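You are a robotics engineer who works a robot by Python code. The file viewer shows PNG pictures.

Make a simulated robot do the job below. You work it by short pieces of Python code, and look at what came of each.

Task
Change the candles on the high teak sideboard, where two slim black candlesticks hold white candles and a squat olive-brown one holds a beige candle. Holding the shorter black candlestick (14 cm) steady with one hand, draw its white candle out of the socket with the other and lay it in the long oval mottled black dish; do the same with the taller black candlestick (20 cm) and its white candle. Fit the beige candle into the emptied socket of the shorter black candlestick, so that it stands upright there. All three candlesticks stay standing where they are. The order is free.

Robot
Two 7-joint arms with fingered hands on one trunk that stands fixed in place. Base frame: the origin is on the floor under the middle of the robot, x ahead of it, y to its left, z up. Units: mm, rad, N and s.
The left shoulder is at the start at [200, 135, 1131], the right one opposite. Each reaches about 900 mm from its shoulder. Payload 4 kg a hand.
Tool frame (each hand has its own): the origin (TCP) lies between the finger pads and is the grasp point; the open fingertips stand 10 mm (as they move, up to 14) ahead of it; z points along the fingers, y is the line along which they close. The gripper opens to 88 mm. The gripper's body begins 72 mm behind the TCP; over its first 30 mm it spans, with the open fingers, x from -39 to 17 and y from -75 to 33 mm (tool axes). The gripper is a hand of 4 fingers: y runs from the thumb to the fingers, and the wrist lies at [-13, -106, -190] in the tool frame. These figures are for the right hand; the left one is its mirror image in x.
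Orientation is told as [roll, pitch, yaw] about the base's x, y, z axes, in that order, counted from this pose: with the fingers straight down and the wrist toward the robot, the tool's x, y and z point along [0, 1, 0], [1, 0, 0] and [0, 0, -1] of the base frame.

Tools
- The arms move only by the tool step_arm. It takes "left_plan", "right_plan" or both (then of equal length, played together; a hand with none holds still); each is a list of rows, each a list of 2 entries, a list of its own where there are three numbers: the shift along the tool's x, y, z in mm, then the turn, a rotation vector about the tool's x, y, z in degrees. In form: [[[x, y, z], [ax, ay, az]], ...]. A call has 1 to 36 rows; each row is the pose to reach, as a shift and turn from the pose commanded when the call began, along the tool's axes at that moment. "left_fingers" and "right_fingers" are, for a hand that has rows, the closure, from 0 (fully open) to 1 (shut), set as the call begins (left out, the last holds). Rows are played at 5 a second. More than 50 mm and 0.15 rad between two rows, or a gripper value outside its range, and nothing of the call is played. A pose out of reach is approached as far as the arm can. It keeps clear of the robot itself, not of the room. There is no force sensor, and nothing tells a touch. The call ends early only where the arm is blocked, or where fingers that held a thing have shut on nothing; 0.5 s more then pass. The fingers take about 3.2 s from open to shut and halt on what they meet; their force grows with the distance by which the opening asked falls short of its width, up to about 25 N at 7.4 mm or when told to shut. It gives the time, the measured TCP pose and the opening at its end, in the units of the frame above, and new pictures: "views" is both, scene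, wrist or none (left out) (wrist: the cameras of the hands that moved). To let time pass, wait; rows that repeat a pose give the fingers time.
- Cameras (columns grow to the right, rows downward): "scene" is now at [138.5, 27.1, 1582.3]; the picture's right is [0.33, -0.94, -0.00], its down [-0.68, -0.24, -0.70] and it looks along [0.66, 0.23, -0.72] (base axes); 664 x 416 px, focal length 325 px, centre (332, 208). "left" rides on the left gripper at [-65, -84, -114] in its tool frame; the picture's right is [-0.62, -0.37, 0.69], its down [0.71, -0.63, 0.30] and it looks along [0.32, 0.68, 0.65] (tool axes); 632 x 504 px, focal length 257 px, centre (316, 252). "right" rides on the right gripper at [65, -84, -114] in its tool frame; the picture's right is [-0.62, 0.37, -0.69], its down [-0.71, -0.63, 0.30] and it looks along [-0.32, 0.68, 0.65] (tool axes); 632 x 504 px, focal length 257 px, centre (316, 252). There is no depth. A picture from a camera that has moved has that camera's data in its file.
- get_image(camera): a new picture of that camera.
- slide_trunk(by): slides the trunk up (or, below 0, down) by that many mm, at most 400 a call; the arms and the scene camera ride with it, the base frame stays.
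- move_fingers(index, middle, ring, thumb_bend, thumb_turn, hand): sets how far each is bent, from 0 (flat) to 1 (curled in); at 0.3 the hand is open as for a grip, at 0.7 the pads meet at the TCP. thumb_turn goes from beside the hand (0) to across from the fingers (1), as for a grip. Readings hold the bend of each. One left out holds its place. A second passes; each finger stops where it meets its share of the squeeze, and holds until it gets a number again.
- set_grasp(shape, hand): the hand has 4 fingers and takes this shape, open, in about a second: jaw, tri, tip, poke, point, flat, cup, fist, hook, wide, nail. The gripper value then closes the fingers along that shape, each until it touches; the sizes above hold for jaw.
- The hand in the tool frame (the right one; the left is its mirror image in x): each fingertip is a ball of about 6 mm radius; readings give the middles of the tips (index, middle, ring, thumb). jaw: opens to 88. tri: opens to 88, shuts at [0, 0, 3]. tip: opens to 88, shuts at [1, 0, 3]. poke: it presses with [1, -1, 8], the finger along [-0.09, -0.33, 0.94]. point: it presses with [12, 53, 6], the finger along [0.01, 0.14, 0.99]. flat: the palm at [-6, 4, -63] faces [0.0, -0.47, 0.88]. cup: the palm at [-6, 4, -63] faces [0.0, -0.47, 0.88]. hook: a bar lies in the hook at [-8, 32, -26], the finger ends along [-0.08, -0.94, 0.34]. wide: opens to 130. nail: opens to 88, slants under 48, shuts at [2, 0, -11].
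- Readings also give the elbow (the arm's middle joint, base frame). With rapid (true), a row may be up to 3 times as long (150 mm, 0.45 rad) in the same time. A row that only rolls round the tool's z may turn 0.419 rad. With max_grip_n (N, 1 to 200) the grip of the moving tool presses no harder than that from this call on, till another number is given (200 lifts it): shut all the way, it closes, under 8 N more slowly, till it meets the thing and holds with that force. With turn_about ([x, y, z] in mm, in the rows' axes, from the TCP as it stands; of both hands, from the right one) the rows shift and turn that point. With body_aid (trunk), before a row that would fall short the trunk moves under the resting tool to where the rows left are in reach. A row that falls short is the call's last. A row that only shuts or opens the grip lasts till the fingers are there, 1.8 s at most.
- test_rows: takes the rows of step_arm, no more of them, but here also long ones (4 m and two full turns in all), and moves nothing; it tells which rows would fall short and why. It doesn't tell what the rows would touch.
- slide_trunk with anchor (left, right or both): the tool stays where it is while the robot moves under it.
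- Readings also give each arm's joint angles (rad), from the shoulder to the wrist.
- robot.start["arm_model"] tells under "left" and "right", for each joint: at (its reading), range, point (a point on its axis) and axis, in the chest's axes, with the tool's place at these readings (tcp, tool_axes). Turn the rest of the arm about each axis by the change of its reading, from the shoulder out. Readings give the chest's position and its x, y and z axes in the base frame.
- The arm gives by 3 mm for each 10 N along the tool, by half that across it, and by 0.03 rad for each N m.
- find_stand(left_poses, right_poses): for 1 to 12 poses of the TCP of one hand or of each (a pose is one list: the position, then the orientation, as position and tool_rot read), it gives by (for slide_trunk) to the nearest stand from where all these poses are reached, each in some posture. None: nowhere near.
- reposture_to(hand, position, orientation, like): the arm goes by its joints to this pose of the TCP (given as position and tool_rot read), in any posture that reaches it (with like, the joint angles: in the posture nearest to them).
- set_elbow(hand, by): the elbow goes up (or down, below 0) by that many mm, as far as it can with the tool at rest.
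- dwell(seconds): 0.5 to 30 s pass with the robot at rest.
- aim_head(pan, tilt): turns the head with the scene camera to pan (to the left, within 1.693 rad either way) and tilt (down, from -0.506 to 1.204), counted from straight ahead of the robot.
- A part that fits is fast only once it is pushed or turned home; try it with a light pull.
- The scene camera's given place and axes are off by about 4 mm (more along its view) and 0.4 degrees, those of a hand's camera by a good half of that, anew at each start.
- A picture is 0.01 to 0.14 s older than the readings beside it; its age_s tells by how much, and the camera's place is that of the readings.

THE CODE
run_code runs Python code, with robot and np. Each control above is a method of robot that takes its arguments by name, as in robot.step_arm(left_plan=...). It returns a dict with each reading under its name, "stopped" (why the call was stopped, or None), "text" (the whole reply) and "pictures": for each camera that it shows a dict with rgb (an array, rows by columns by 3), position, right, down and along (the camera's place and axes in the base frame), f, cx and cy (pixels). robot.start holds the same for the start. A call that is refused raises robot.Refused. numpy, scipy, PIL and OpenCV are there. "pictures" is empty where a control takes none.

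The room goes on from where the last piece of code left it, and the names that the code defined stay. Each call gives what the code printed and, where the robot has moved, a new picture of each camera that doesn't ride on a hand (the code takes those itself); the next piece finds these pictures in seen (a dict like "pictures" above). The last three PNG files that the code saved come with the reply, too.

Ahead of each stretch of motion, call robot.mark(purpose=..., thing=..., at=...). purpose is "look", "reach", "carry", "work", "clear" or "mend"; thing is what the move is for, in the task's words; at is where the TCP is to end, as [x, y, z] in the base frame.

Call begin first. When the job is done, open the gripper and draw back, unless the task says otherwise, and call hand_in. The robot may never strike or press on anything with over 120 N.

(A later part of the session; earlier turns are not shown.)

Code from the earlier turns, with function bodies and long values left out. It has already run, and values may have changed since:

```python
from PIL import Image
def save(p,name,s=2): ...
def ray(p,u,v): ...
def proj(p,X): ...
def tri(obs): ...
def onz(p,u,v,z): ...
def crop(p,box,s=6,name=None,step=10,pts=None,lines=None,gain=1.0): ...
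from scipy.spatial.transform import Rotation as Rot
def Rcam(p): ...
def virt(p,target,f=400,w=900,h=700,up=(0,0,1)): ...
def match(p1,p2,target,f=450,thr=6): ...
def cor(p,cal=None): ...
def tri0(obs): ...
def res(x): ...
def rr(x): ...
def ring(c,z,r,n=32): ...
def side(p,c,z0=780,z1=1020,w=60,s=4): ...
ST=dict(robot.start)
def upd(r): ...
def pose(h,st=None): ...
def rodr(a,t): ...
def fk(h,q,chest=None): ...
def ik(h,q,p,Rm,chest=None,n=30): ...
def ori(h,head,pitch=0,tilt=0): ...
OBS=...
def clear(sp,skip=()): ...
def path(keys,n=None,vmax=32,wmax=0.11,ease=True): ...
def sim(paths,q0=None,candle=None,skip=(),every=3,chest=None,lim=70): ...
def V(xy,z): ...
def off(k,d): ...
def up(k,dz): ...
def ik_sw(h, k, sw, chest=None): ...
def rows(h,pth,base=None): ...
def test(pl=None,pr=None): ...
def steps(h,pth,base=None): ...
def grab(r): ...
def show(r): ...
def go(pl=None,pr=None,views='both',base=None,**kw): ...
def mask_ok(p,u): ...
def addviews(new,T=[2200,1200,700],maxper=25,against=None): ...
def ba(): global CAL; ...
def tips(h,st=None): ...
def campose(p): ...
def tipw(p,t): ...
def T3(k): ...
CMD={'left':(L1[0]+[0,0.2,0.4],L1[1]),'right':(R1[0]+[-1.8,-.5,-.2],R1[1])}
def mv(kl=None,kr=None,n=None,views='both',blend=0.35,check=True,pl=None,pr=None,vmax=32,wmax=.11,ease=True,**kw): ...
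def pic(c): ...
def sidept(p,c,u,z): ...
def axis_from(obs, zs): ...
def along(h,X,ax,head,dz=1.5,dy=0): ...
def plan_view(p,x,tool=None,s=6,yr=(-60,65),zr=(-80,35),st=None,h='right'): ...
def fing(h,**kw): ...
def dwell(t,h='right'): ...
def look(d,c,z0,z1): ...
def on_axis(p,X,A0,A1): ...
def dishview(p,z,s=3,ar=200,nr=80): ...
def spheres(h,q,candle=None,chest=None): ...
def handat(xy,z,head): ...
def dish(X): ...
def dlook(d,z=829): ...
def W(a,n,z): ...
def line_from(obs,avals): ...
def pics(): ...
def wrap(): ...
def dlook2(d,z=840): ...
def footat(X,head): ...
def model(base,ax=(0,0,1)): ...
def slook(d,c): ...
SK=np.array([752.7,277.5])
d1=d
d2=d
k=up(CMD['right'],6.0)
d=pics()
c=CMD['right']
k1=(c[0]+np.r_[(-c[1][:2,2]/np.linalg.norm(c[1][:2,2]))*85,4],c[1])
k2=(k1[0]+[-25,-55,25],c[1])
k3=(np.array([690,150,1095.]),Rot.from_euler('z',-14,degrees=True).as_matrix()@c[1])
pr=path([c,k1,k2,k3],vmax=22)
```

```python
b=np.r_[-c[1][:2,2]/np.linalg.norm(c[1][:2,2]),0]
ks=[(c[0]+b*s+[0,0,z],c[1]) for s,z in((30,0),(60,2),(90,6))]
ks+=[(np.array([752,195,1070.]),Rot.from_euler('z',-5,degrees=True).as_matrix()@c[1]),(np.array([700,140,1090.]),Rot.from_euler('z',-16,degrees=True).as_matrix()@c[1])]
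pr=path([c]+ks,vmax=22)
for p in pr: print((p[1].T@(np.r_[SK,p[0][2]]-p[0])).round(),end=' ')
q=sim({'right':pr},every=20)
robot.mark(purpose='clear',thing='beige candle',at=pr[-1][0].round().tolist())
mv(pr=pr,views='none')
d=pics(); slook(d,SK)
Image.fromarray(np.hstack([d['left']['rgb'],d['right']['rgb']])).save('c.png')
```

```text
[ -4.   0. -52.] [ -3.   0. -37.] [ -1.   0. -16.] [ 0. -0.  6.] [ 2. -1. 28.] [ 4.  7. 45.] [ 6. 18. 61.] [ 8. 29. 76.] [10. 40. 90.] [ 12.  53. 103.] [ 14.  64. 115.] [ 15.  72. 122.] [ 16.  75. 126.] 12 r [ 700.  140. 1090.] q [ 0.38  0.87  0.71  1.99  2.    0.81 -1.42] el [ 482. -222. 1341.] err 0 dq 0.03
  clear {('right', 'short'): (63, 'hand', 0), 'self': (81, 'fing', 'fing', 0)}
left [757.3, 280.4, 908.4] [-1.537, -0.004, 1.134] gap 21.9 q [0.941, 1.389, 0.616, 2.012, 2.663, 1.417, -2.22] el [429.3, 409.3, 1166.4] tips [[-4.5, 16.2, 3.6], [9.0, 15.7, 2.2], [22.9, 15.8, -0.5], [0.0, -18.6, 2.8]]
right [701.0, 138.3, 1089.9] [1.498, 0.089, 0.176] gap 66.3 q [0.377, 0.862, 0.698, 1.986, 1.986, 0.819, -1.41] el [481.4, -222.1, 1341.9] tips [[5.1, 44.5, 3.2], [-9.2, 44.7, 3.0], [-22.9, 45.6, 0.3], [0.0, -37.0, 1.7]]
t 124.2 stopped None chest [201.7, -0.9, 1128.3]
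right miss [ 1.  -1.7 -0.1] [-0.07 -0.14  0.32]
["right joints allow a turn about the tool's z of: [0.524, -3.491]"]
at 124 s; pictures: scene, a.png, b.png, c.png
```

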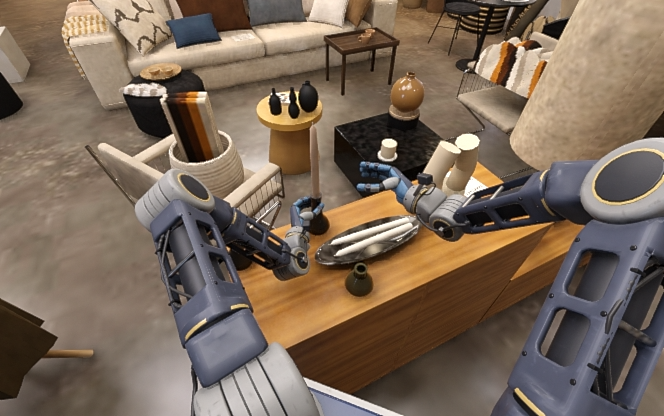

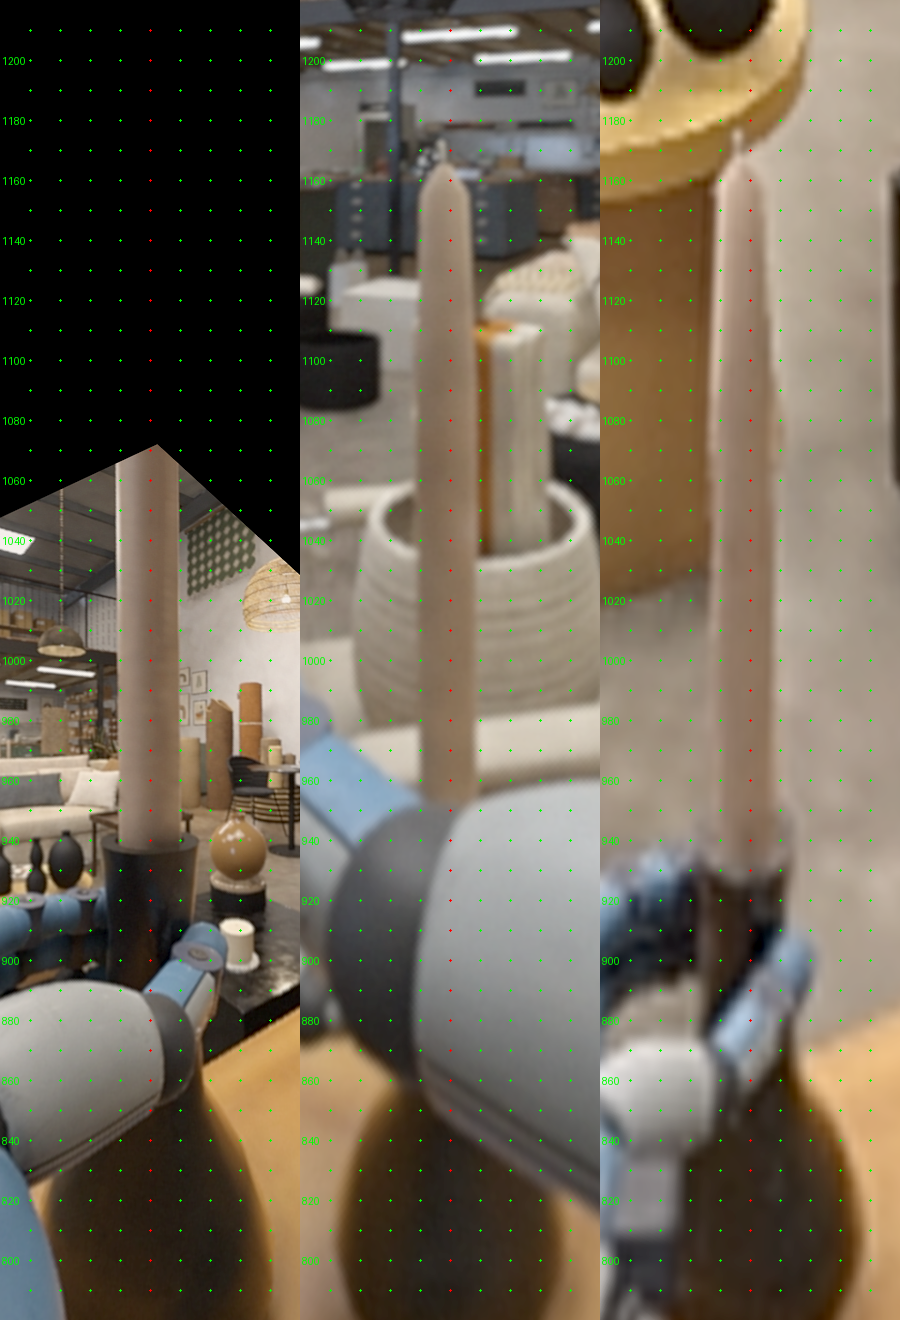

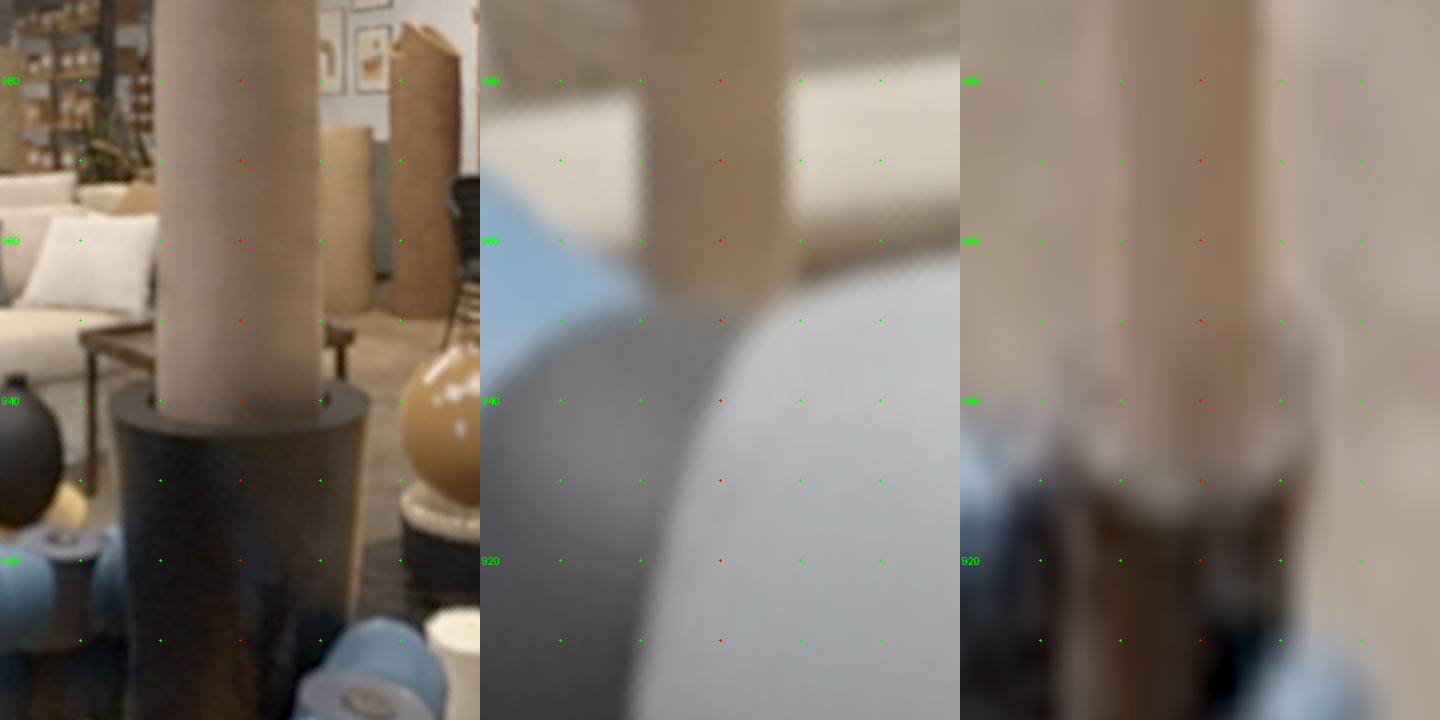

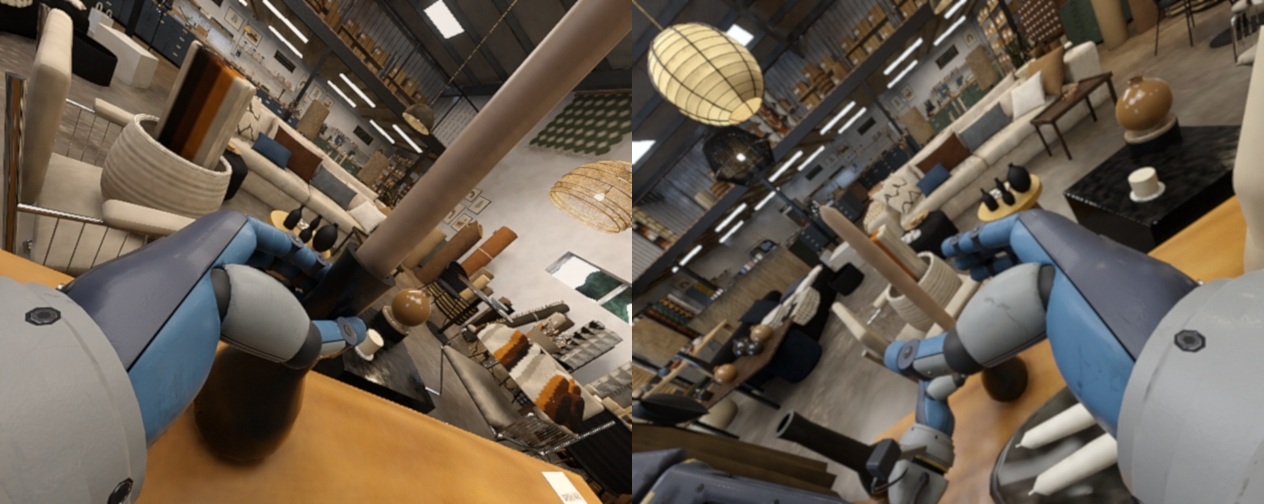

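```python
OBS['short']=(np.array([754.,277.]),800,1160,16);OBS['shortb']=(np.array([754.,277.]),810,815,38)
c=CMD['left']
ks=[off(c,[0,0,-25]),off(c,[0,0,-50]),(np.array([632,262,918.]),ori('left',-52,14))]
pl=path([c]+ks,vmax=22)
for p in pl: print((p[1].T@(np.r_[SK,p[0][2]]-p[0])).round(),end=' ')
print()
q=sim({'left':pl},every=2)
print(robot.test_rows(left_plan=rows('left',pl,c))['text'])
robot.mark(purpose='clear',thing='shorter black candlestick',at=pl[-1][0].round().tolist())
mv(pl=[c]*2,left_fingers=0.28,views='none',blend=0.0)
d=pics(); slook(d,SK)
Image.fromarray(np.hstack([d['left']['rgb'],d['right']['rgb']])).save('c.png')
```

```text
[-0. -5.  4.] [-1. -5. 19.] [-1. -6. 43.] [-2.  3. 61.] [-5. 19. 75.] [-9. 44. 82.] [-13.  74.  77.] [-15.  96.  67.] [-15. 105.  60.] 
0 l [751. 283. 907.] q [ 0.95  1.38  0.61  2.02  2.65  1.41 -2.21] el [ 426.  415. 1166.] err 0 dq 0.01
2 l [716. 301. 909.] q [ 1.03  1.36  0.56  2.1   2.58  1.45 -2.2 ] el [ 404.  430. 1173.] err 0 dq 0.05
4 l [678. 298. 911.] q [ 1.08  1.31  0.49  2.2   2.46  1.44 -2.18] el [ 385.  440. 1191.] err 0 dq 0.08
6 l [645. 278. 916.] q [ 1.1   1.18  0.39  2.25  2.23  1.27 -2.11] el [ 371.  436. 1234.] err 0 dq 0.12
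8 l [632. 262. 918.] q [ 1.09  1.12  0.36  2.26  2.1   1.18 -2.06] el [ 370.  428. 1256.] err 0 dq 0.04
  clear {('left', 'tall'): (59, 'hand', 5), ('left', 'short'): (22, 'fing', 0), ('left', 'shortb'): (43, 'fing', 0), ('left', 'dish4'): (49, 'hand', 0), ('left', 'top'): (46, 'wrist', 0), 'self': (142, 'cam', 'fing', 0)}
every row is in reach
left fingertips at the last pose, as now bent (base frame): [[647.0, 269.0, 921.0], [644.0, 272.0, 909.0], [641.0, 277.0, 896.0], [619.0, 248.0, 917.0]]
left [757.3, 280.3, 908.2] [-1.537, -0.004, 1.134] gap 64.0 q [0.941, 1.389, 0.616, 2.012, 2.663, 1.417, -2.22] el [429.3, 409.3, 1166.4] tips [[-4.8, 37.7, 3.9], [9.5, 37.3, 4.1], [22.7, 38.0, -0.2], [0.4, -39.4, 3.1]]
right [700.8, 138.5, 1089.8] [1.496, 0.091, 0.177] gap 66.3 q [0.377, 0.864, 0.698, 1.986, 1.983, 0.819, -1.408] el [483.1, -222.3, 1340.8] tips [[5.1, 44.5, 3.2], [-9.2, 44.7, 3.0], [-22.9, 45.6, 0.3], [0.0, -37.0, 1.7]]
t 125.6 stopped None chest [201.6, -1.0, 1128.3]
left miss [ 0.1 -0.1  1.1] [ 0.15 -0.06 -0.  ]
["left joints allow a turn about the tool's z of: [1.396, -0.349]"]
at 126 s; pictures: scene, a.png, b.png, c.png
```

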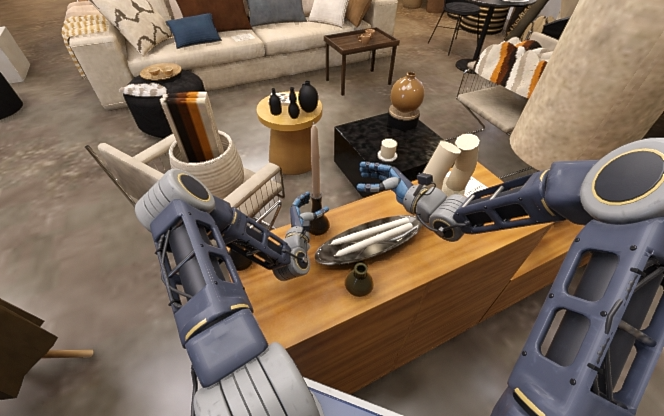

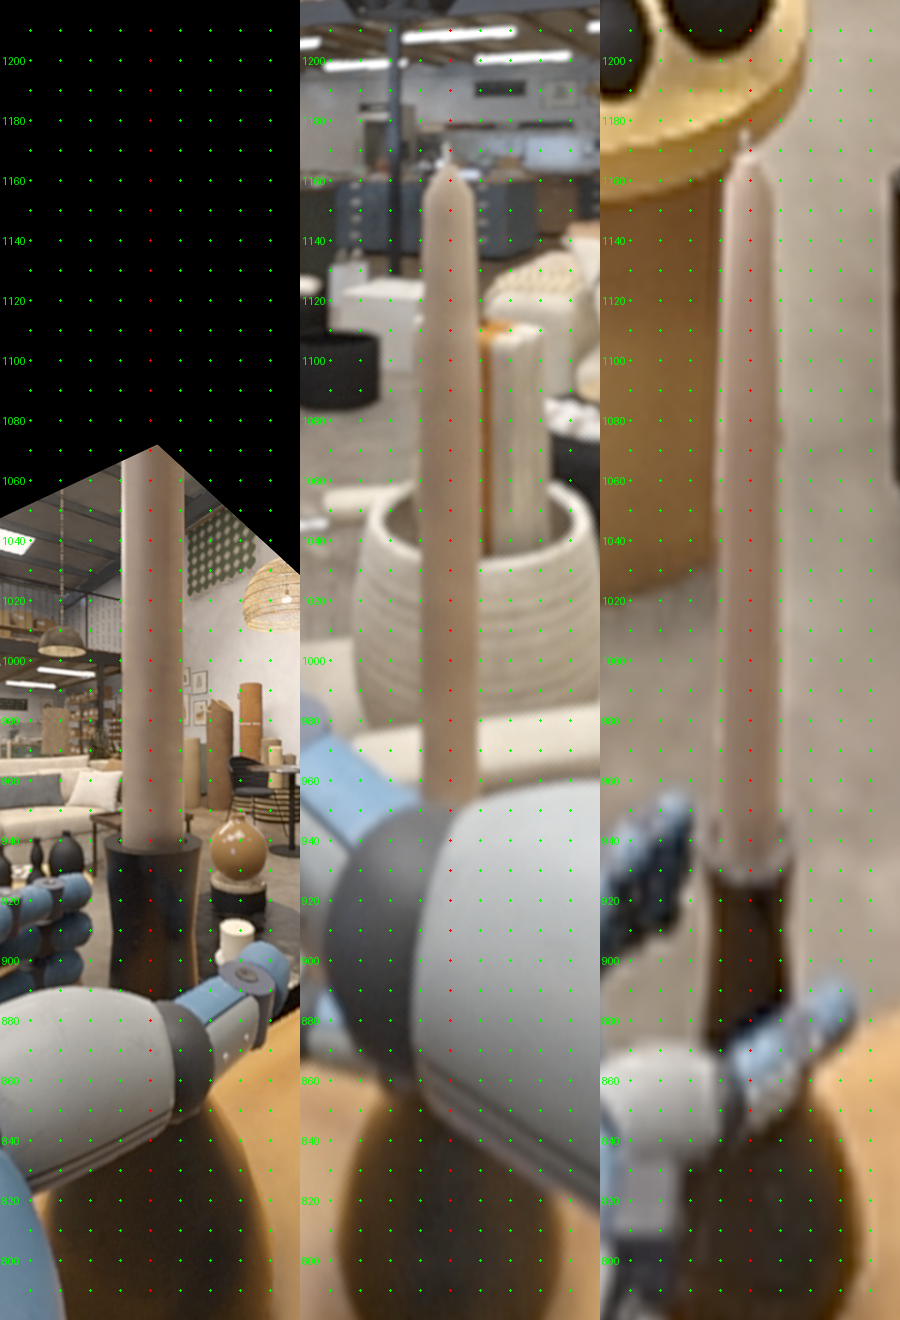

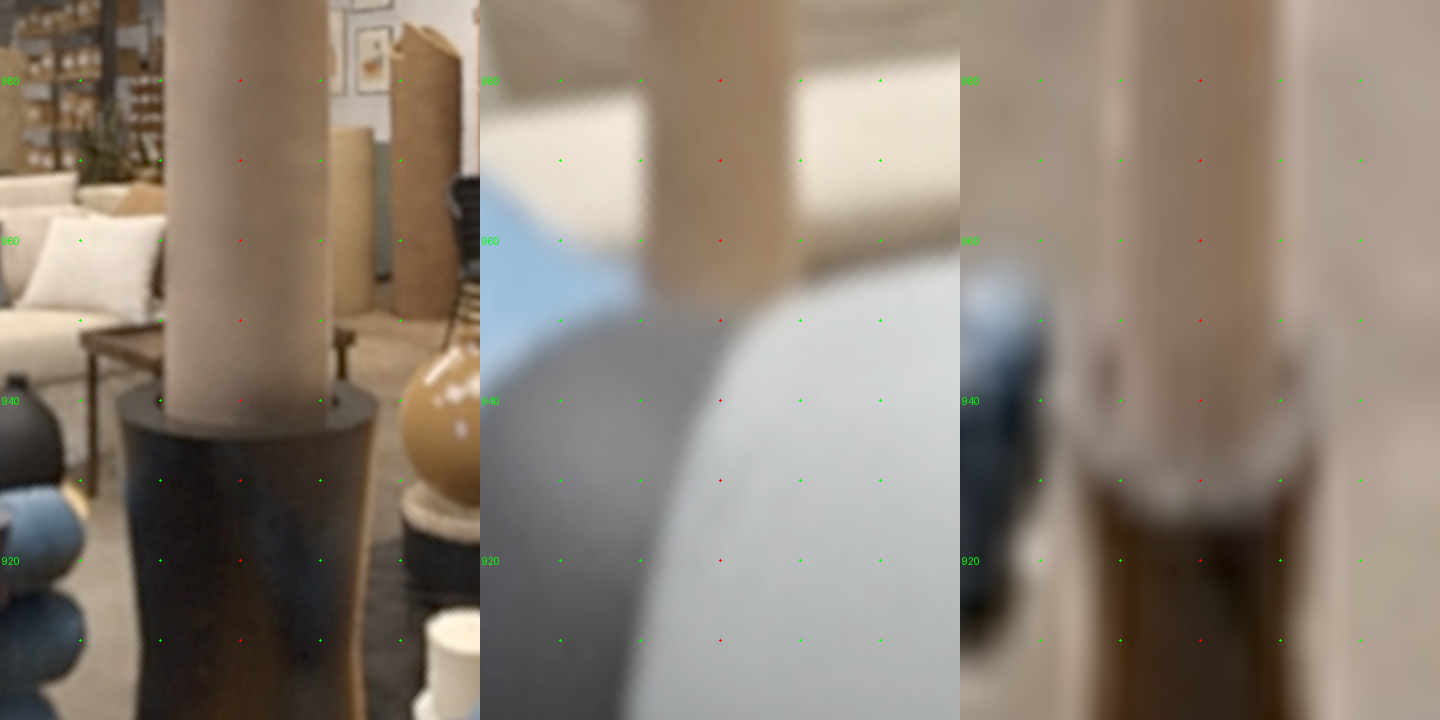

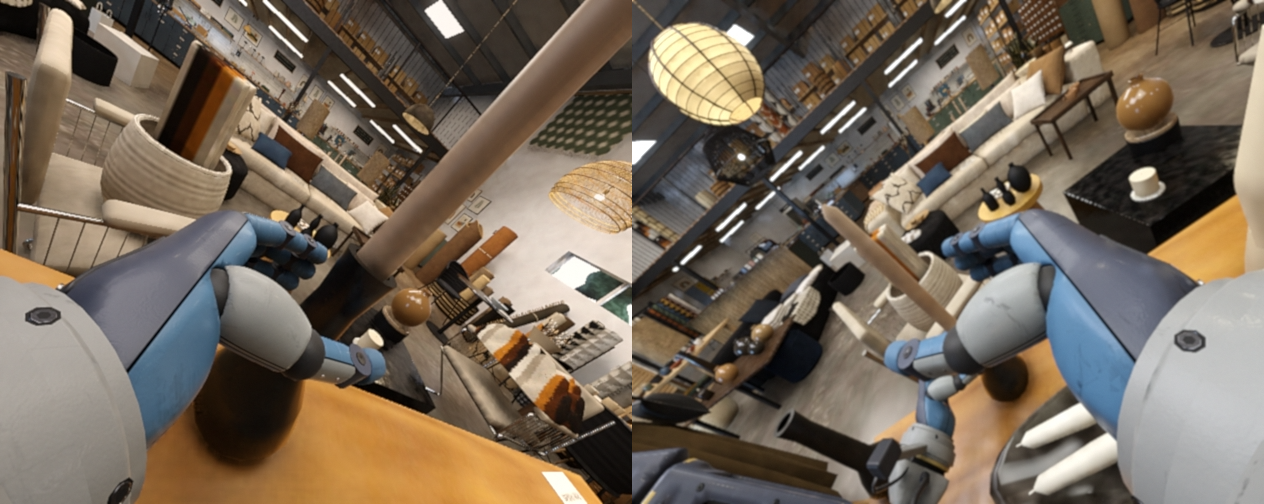

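```python
c=CMD['left']
ks=[off(c,[0,0,-25]),up(off(c,[0,0,-50]),3),(np.array([640,272,945.]),ori('left',-48,16)),(np.array([575,255,1030.]),ori('left',-55,24))]
pl=path([c]+ks,vmax=24)
for p in pl: print((p[1].T@(np.r_[SK,p[0][2]]-p[0])).round(),end=' ')
print()
q=sim({'left':pl},every=2,lim=100)
print(robot.test_rows(left_plan=rows('left',pl,c))['text'])
```

```text
[-0. -5.  3.] [-1. -5. 19.] [-1. -6. 42.] [-3.  3. 58.] [-6. 22. 68.] [-11.  46.  71.] [-16.  70.  69.] [-20.  90.  69.] [-24. 106.  70.] [-27. 122.  71.] [-30. 137.  72.] [-32. 149.  74.] [-33. 156.  75.] [-34. 158.  76.] 
1 l [738. 290. 908.] q [ 0.98  1.38  0.59  2.05  2.63  1.43 -2.21] el [ 418.  421. 1168.] err 0 dq 0.03
3 l [699. 300. 915.] q [ 1.05  1.33  0.54  2.16  2.55  1.45 -2.2 ] el [ 394.  435. 1184.] err 0 dq 0.06
5 l [667. 286. 928.] q [ 1.09  1.17  0.46  2.25  2.38  1.28 -2.14] el [ 375.  432. 1237.] err 0 dq 0.10
7 l [638. 271. 946.] q [ 1.11  1.02  0.42  2.32  2.22  1.13 -2.08] el [ 357.  418. 1290.] err 0 dq 0.07
9 l [610. 263. 975.] q [ 1.15  0.87  0.41  2.41  2.14  1.06 -2.03] el [ 335.  399. 1336.] err 0 dq 0.08
11 l [ 585.  257. 1012.] q [ 1.2   0.69  0.42  2.49  2.06  1.01 -1.95] el [ 307.  367. 1384.] err 0 dq 0.09
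13 l [ 575.  255. 1030.] q [ 1.23  0.61  0.43  2.52  2.03  1.   -1.9 ] el [ 294.  350. 1404.] err 0 dq 0.02
  clear {('left', 'tall'): (63, 'hand', 6), ('left', 'short'): (22, 'fing', 0), ('left', 'shortb'): (43, 'fing', 0), ('left', 'dish3'): (83, 'fing', 0), ('left', 'dish4'): (48, 'hand', 0), ('left', 'top'): (45, 'wrist', 0), 'self': (141, 'cam', 'fing', 0), ('left', 'tallb'): (84, 'hand', 2)}
every row is in reach
left fingertips at the last pose, as now bent (base frame): [[609.0, 273.0, 1033.0], [605.0, 277.0, 1020.0], [601.0, 285.0, 1009.0], [544.0, 231.0, 1029.0]]
at 126 s; pictures: scene
```

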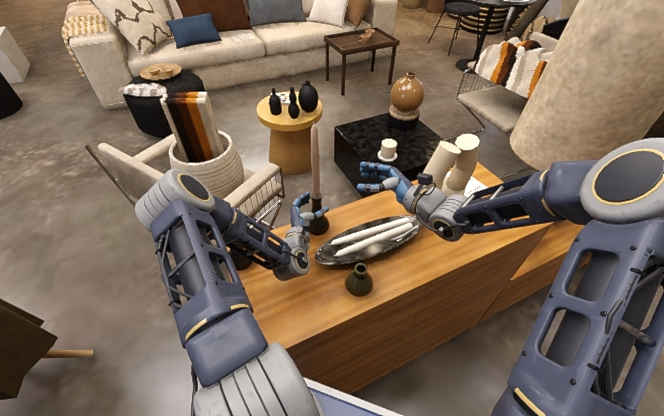

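```python
ks=[off(c,[0,0,-25]),up(off(c,[0,0,-50]),3),(np.array([645,272,942.]),ori('left',-48,16)),(np.array([600,235,1020.]),ori('left',-55,22))]
pl=path([c]+ks,vmax=24)
q=sim({'left':pl},every=20,lim=100)
robot.mark(purpose='clear',thing='shorter black candlestick',at=pl[-1][0].round().tolist())
mv(pl=pl,views='none')
d=pics(); slook(d,SK)
Image.fromarray(np.hstack([d['left']['rgb'],d['right']['rgb']])).save('b.png')
save(d['scene'],'c.png')
```

```text
12 l [ 600.  235. 1020.] q [ 1.15  0.69  0.46  2.5   2.15  1.02 -1.97] el [ 319.  360. 1386.] err 0 dq 0.02
  clear {('left', 'tall'): (61, 'hand', 6), ('left', 'short'): (22, 'fing', 0), ('left', 'shortb'): (43, 'fing', 0), ('left', 'dish3'): (83, 'fing', 0), ('left', 'dish4'): (49, 'hand', 0), ('left', 'top'): (45, 'wrist', 0), 'self': (123, 'fing', 'fing', 12), ('left', 'tallb'): (84, 'hand', 2)}
left [600.7, 235.3, 1019.8] [-1.191, 0.0, 0.608] gap 64.0 q [1.152, 0.695, 0.461, 2.51, 2.147, 1.028, -1.976] el [317.3, 360.4, 1386.0] tips [[-4.8, 37.7, 3.9], [9.5, 37.3, 4.1], [22.7, 38.0, -0.2], [0.4, -39.4, 3.1]]
right [700.8, 138.4, 1089.8] [1.498, 0.091, 0.178] gap 66.3 q [0.377, 0.866, 0.696, 1.984, 1.983, 0.82, -1.41] el [483.1, -222.3, 1340.8] tips [[5.1, 44.5, 3.2], [-9.2, 44.7, 3.0], [-22.9, 45.6, 0.3], [0.0, -37.0, 1.7]]
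t 128.8 stopped None chest [200.6, 0.7, 1130.0]
left miss [ 0.7  0.3 -0.2] [-0.2  -0.14 -0.16]
["left joints allow a turn about the tool's z of: [4.014, -0.873]"]
at 129 s; pictures: scene, a.png, b.png, c.png
```

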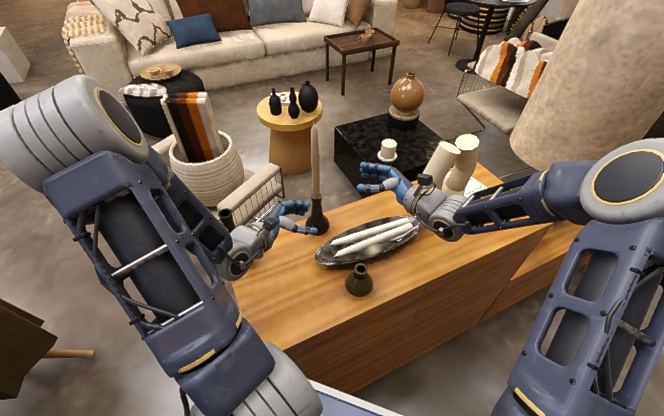

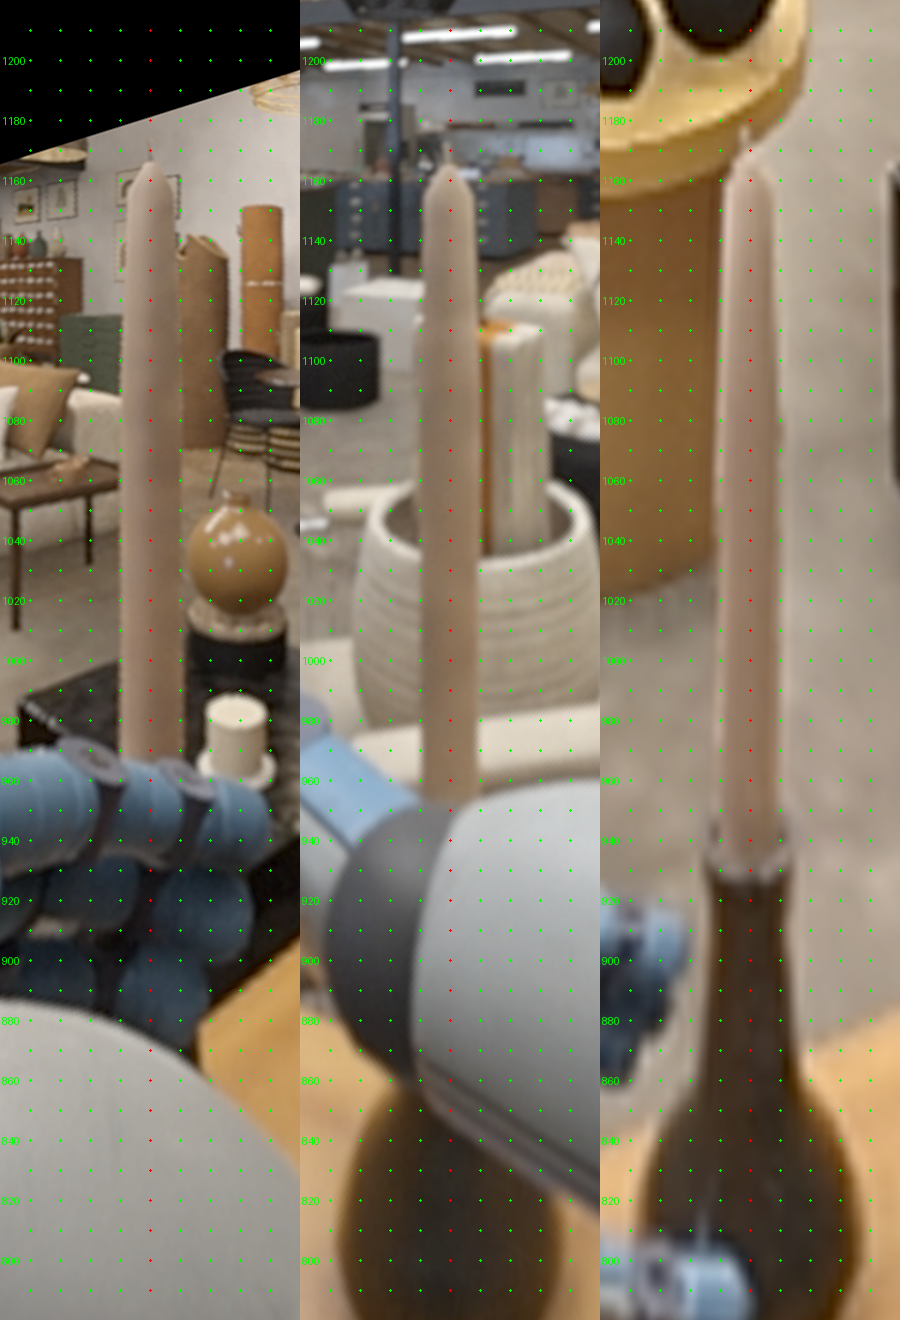

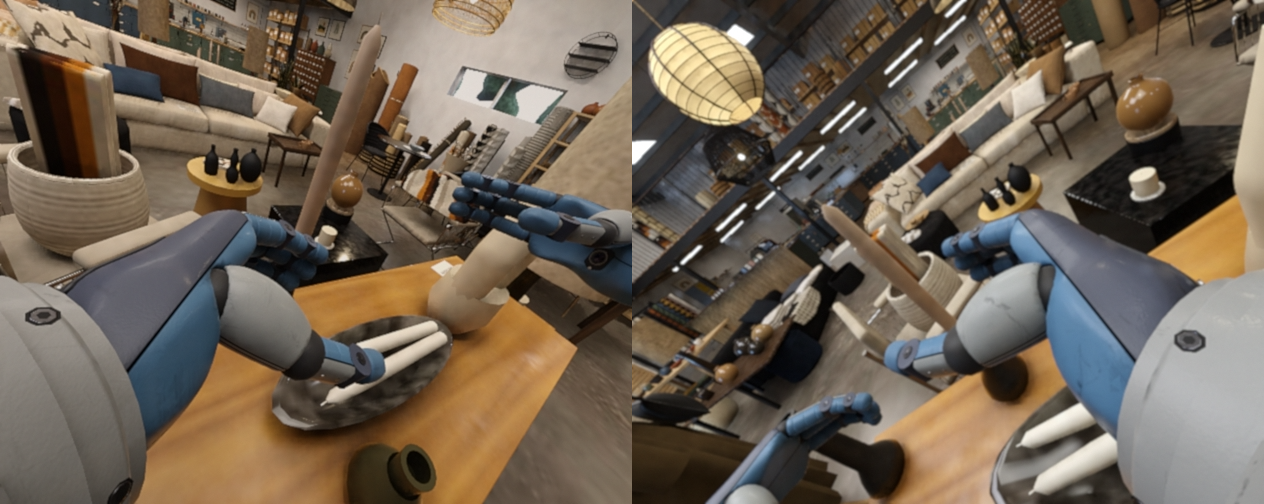

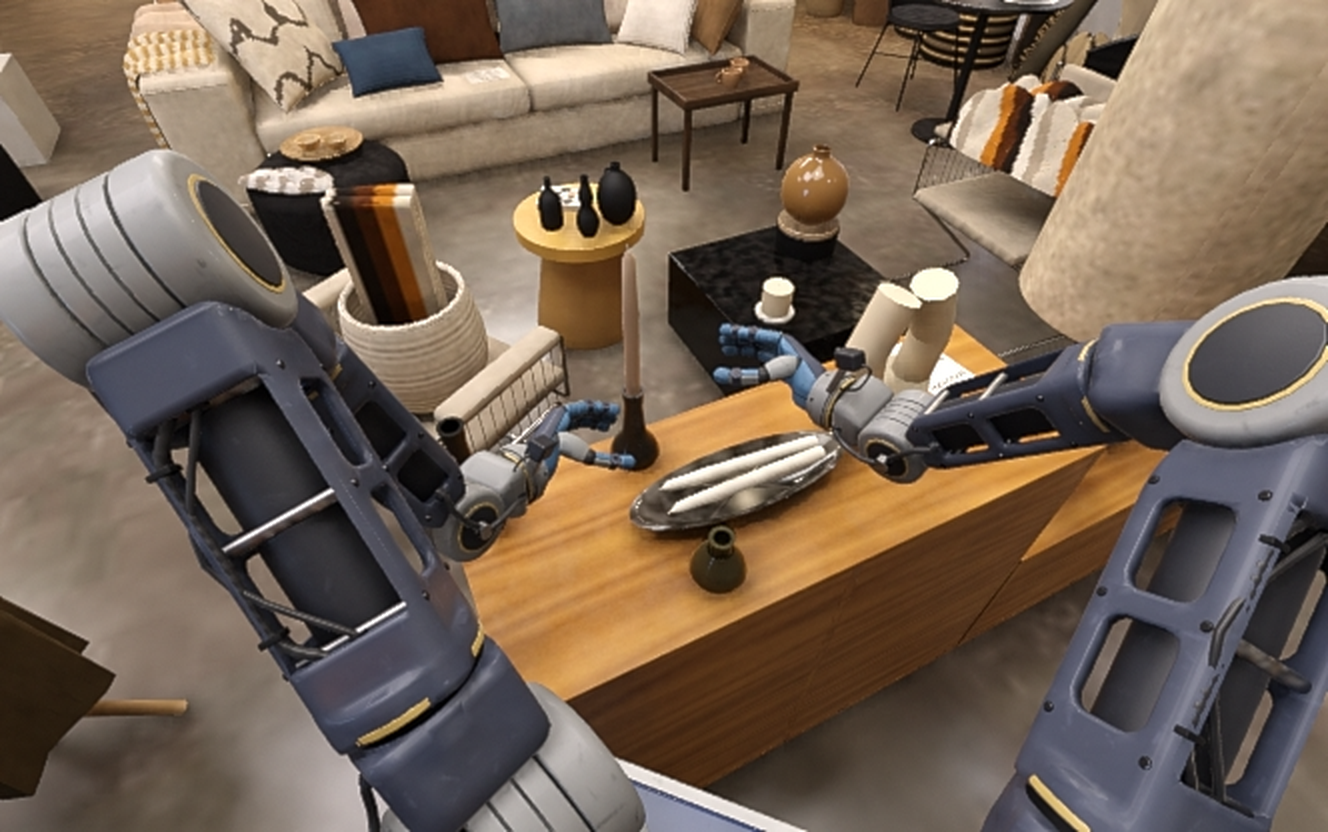

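```python
s0=dict(robot.start['pictures']['scene']);s0['name']='scene'
for k in('position','right','down','along'): s0[k]=np.array(s0[k],float)
ims=[]
for cc in((561,440),(769.6,270.2),(589,95.6)):
    ims+=[side(cor(s0),cc,760,1030,55,2),side(cor(d['scene']),cc,760,1030,55,2)]
ims.append(side(cor(d['right']),(561,440),760,1030,55,2))
Image.fromarray(np.hstack(ims)).save('a.png')
ims=[]
for cc in((925,-55),):
    ims+=[side(cor(s0),cc,760,1130,160,2),side(cor(d['scene']),cc,760,1130,160,2)]
Image.fromarray(np.hstack(ims)).save('b.png')
Image.fromarray(np.vstack([np.array(dishview(s0,829)),np.array(dishview(d['scene'],829))])).save('c.png')
```

```text
at 129 s; pictures: a.png, b.png, c.png
```

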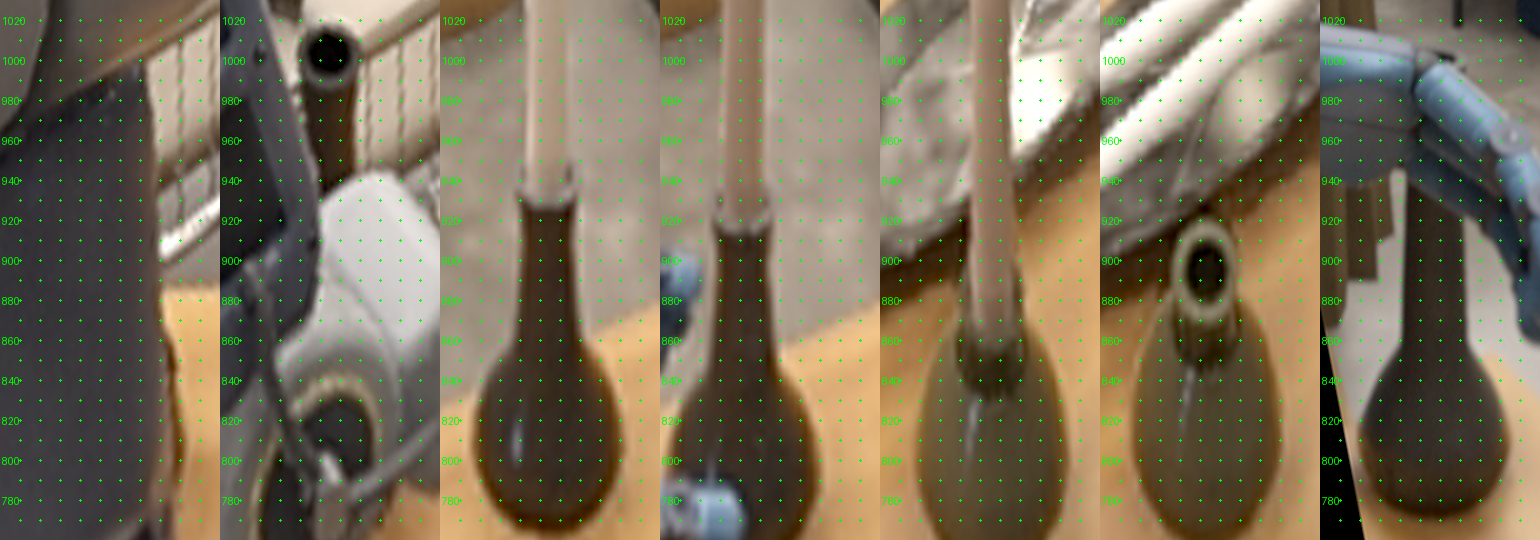

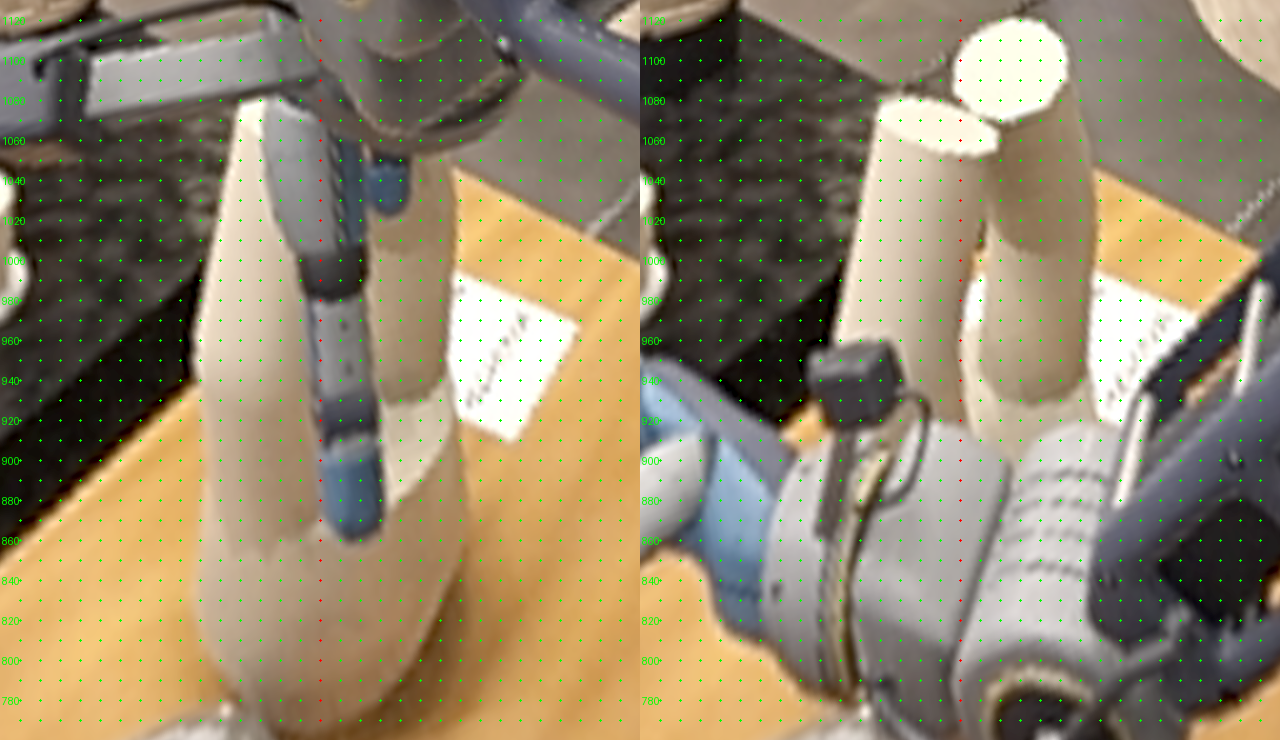

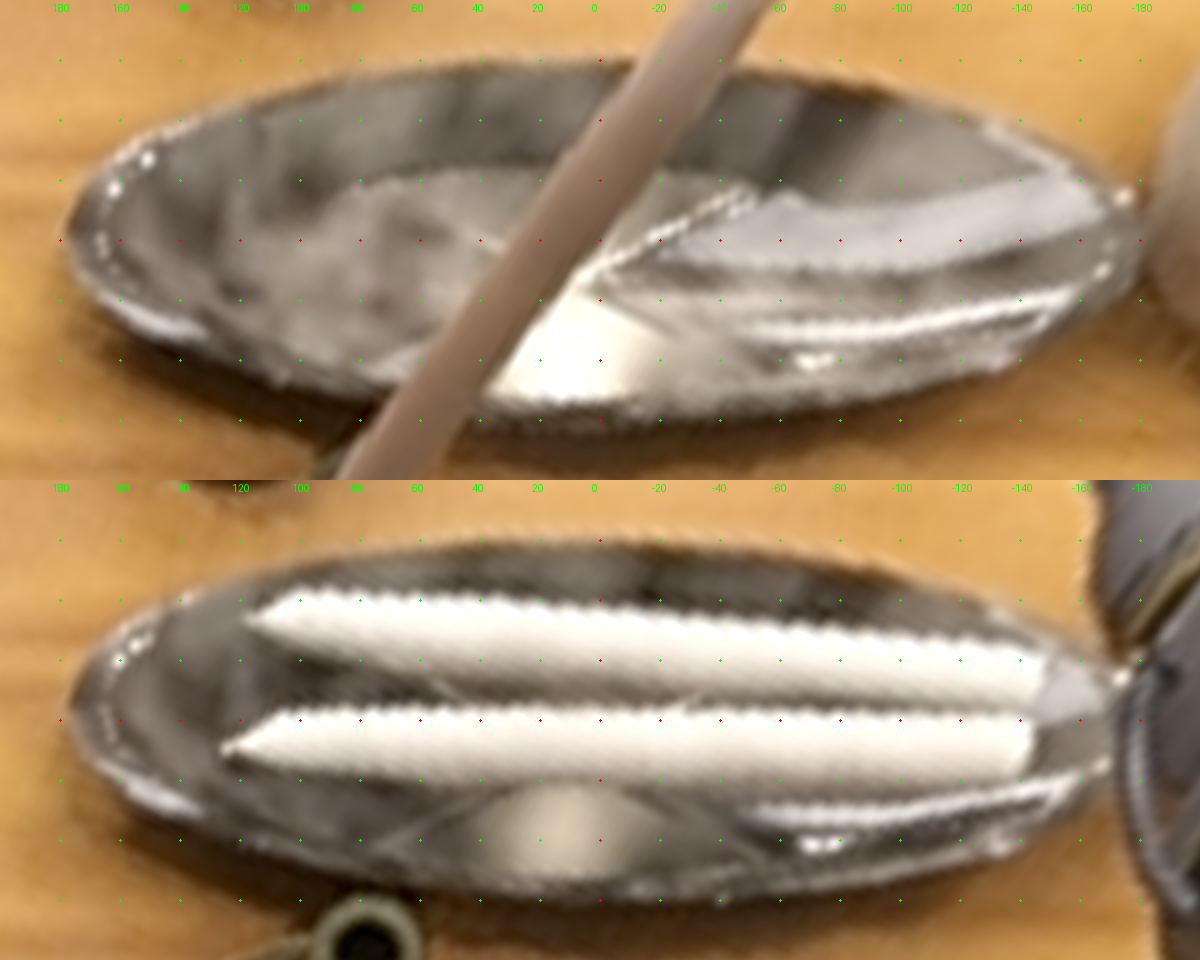

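Request:
hand_in()

```text
Handed in.
```

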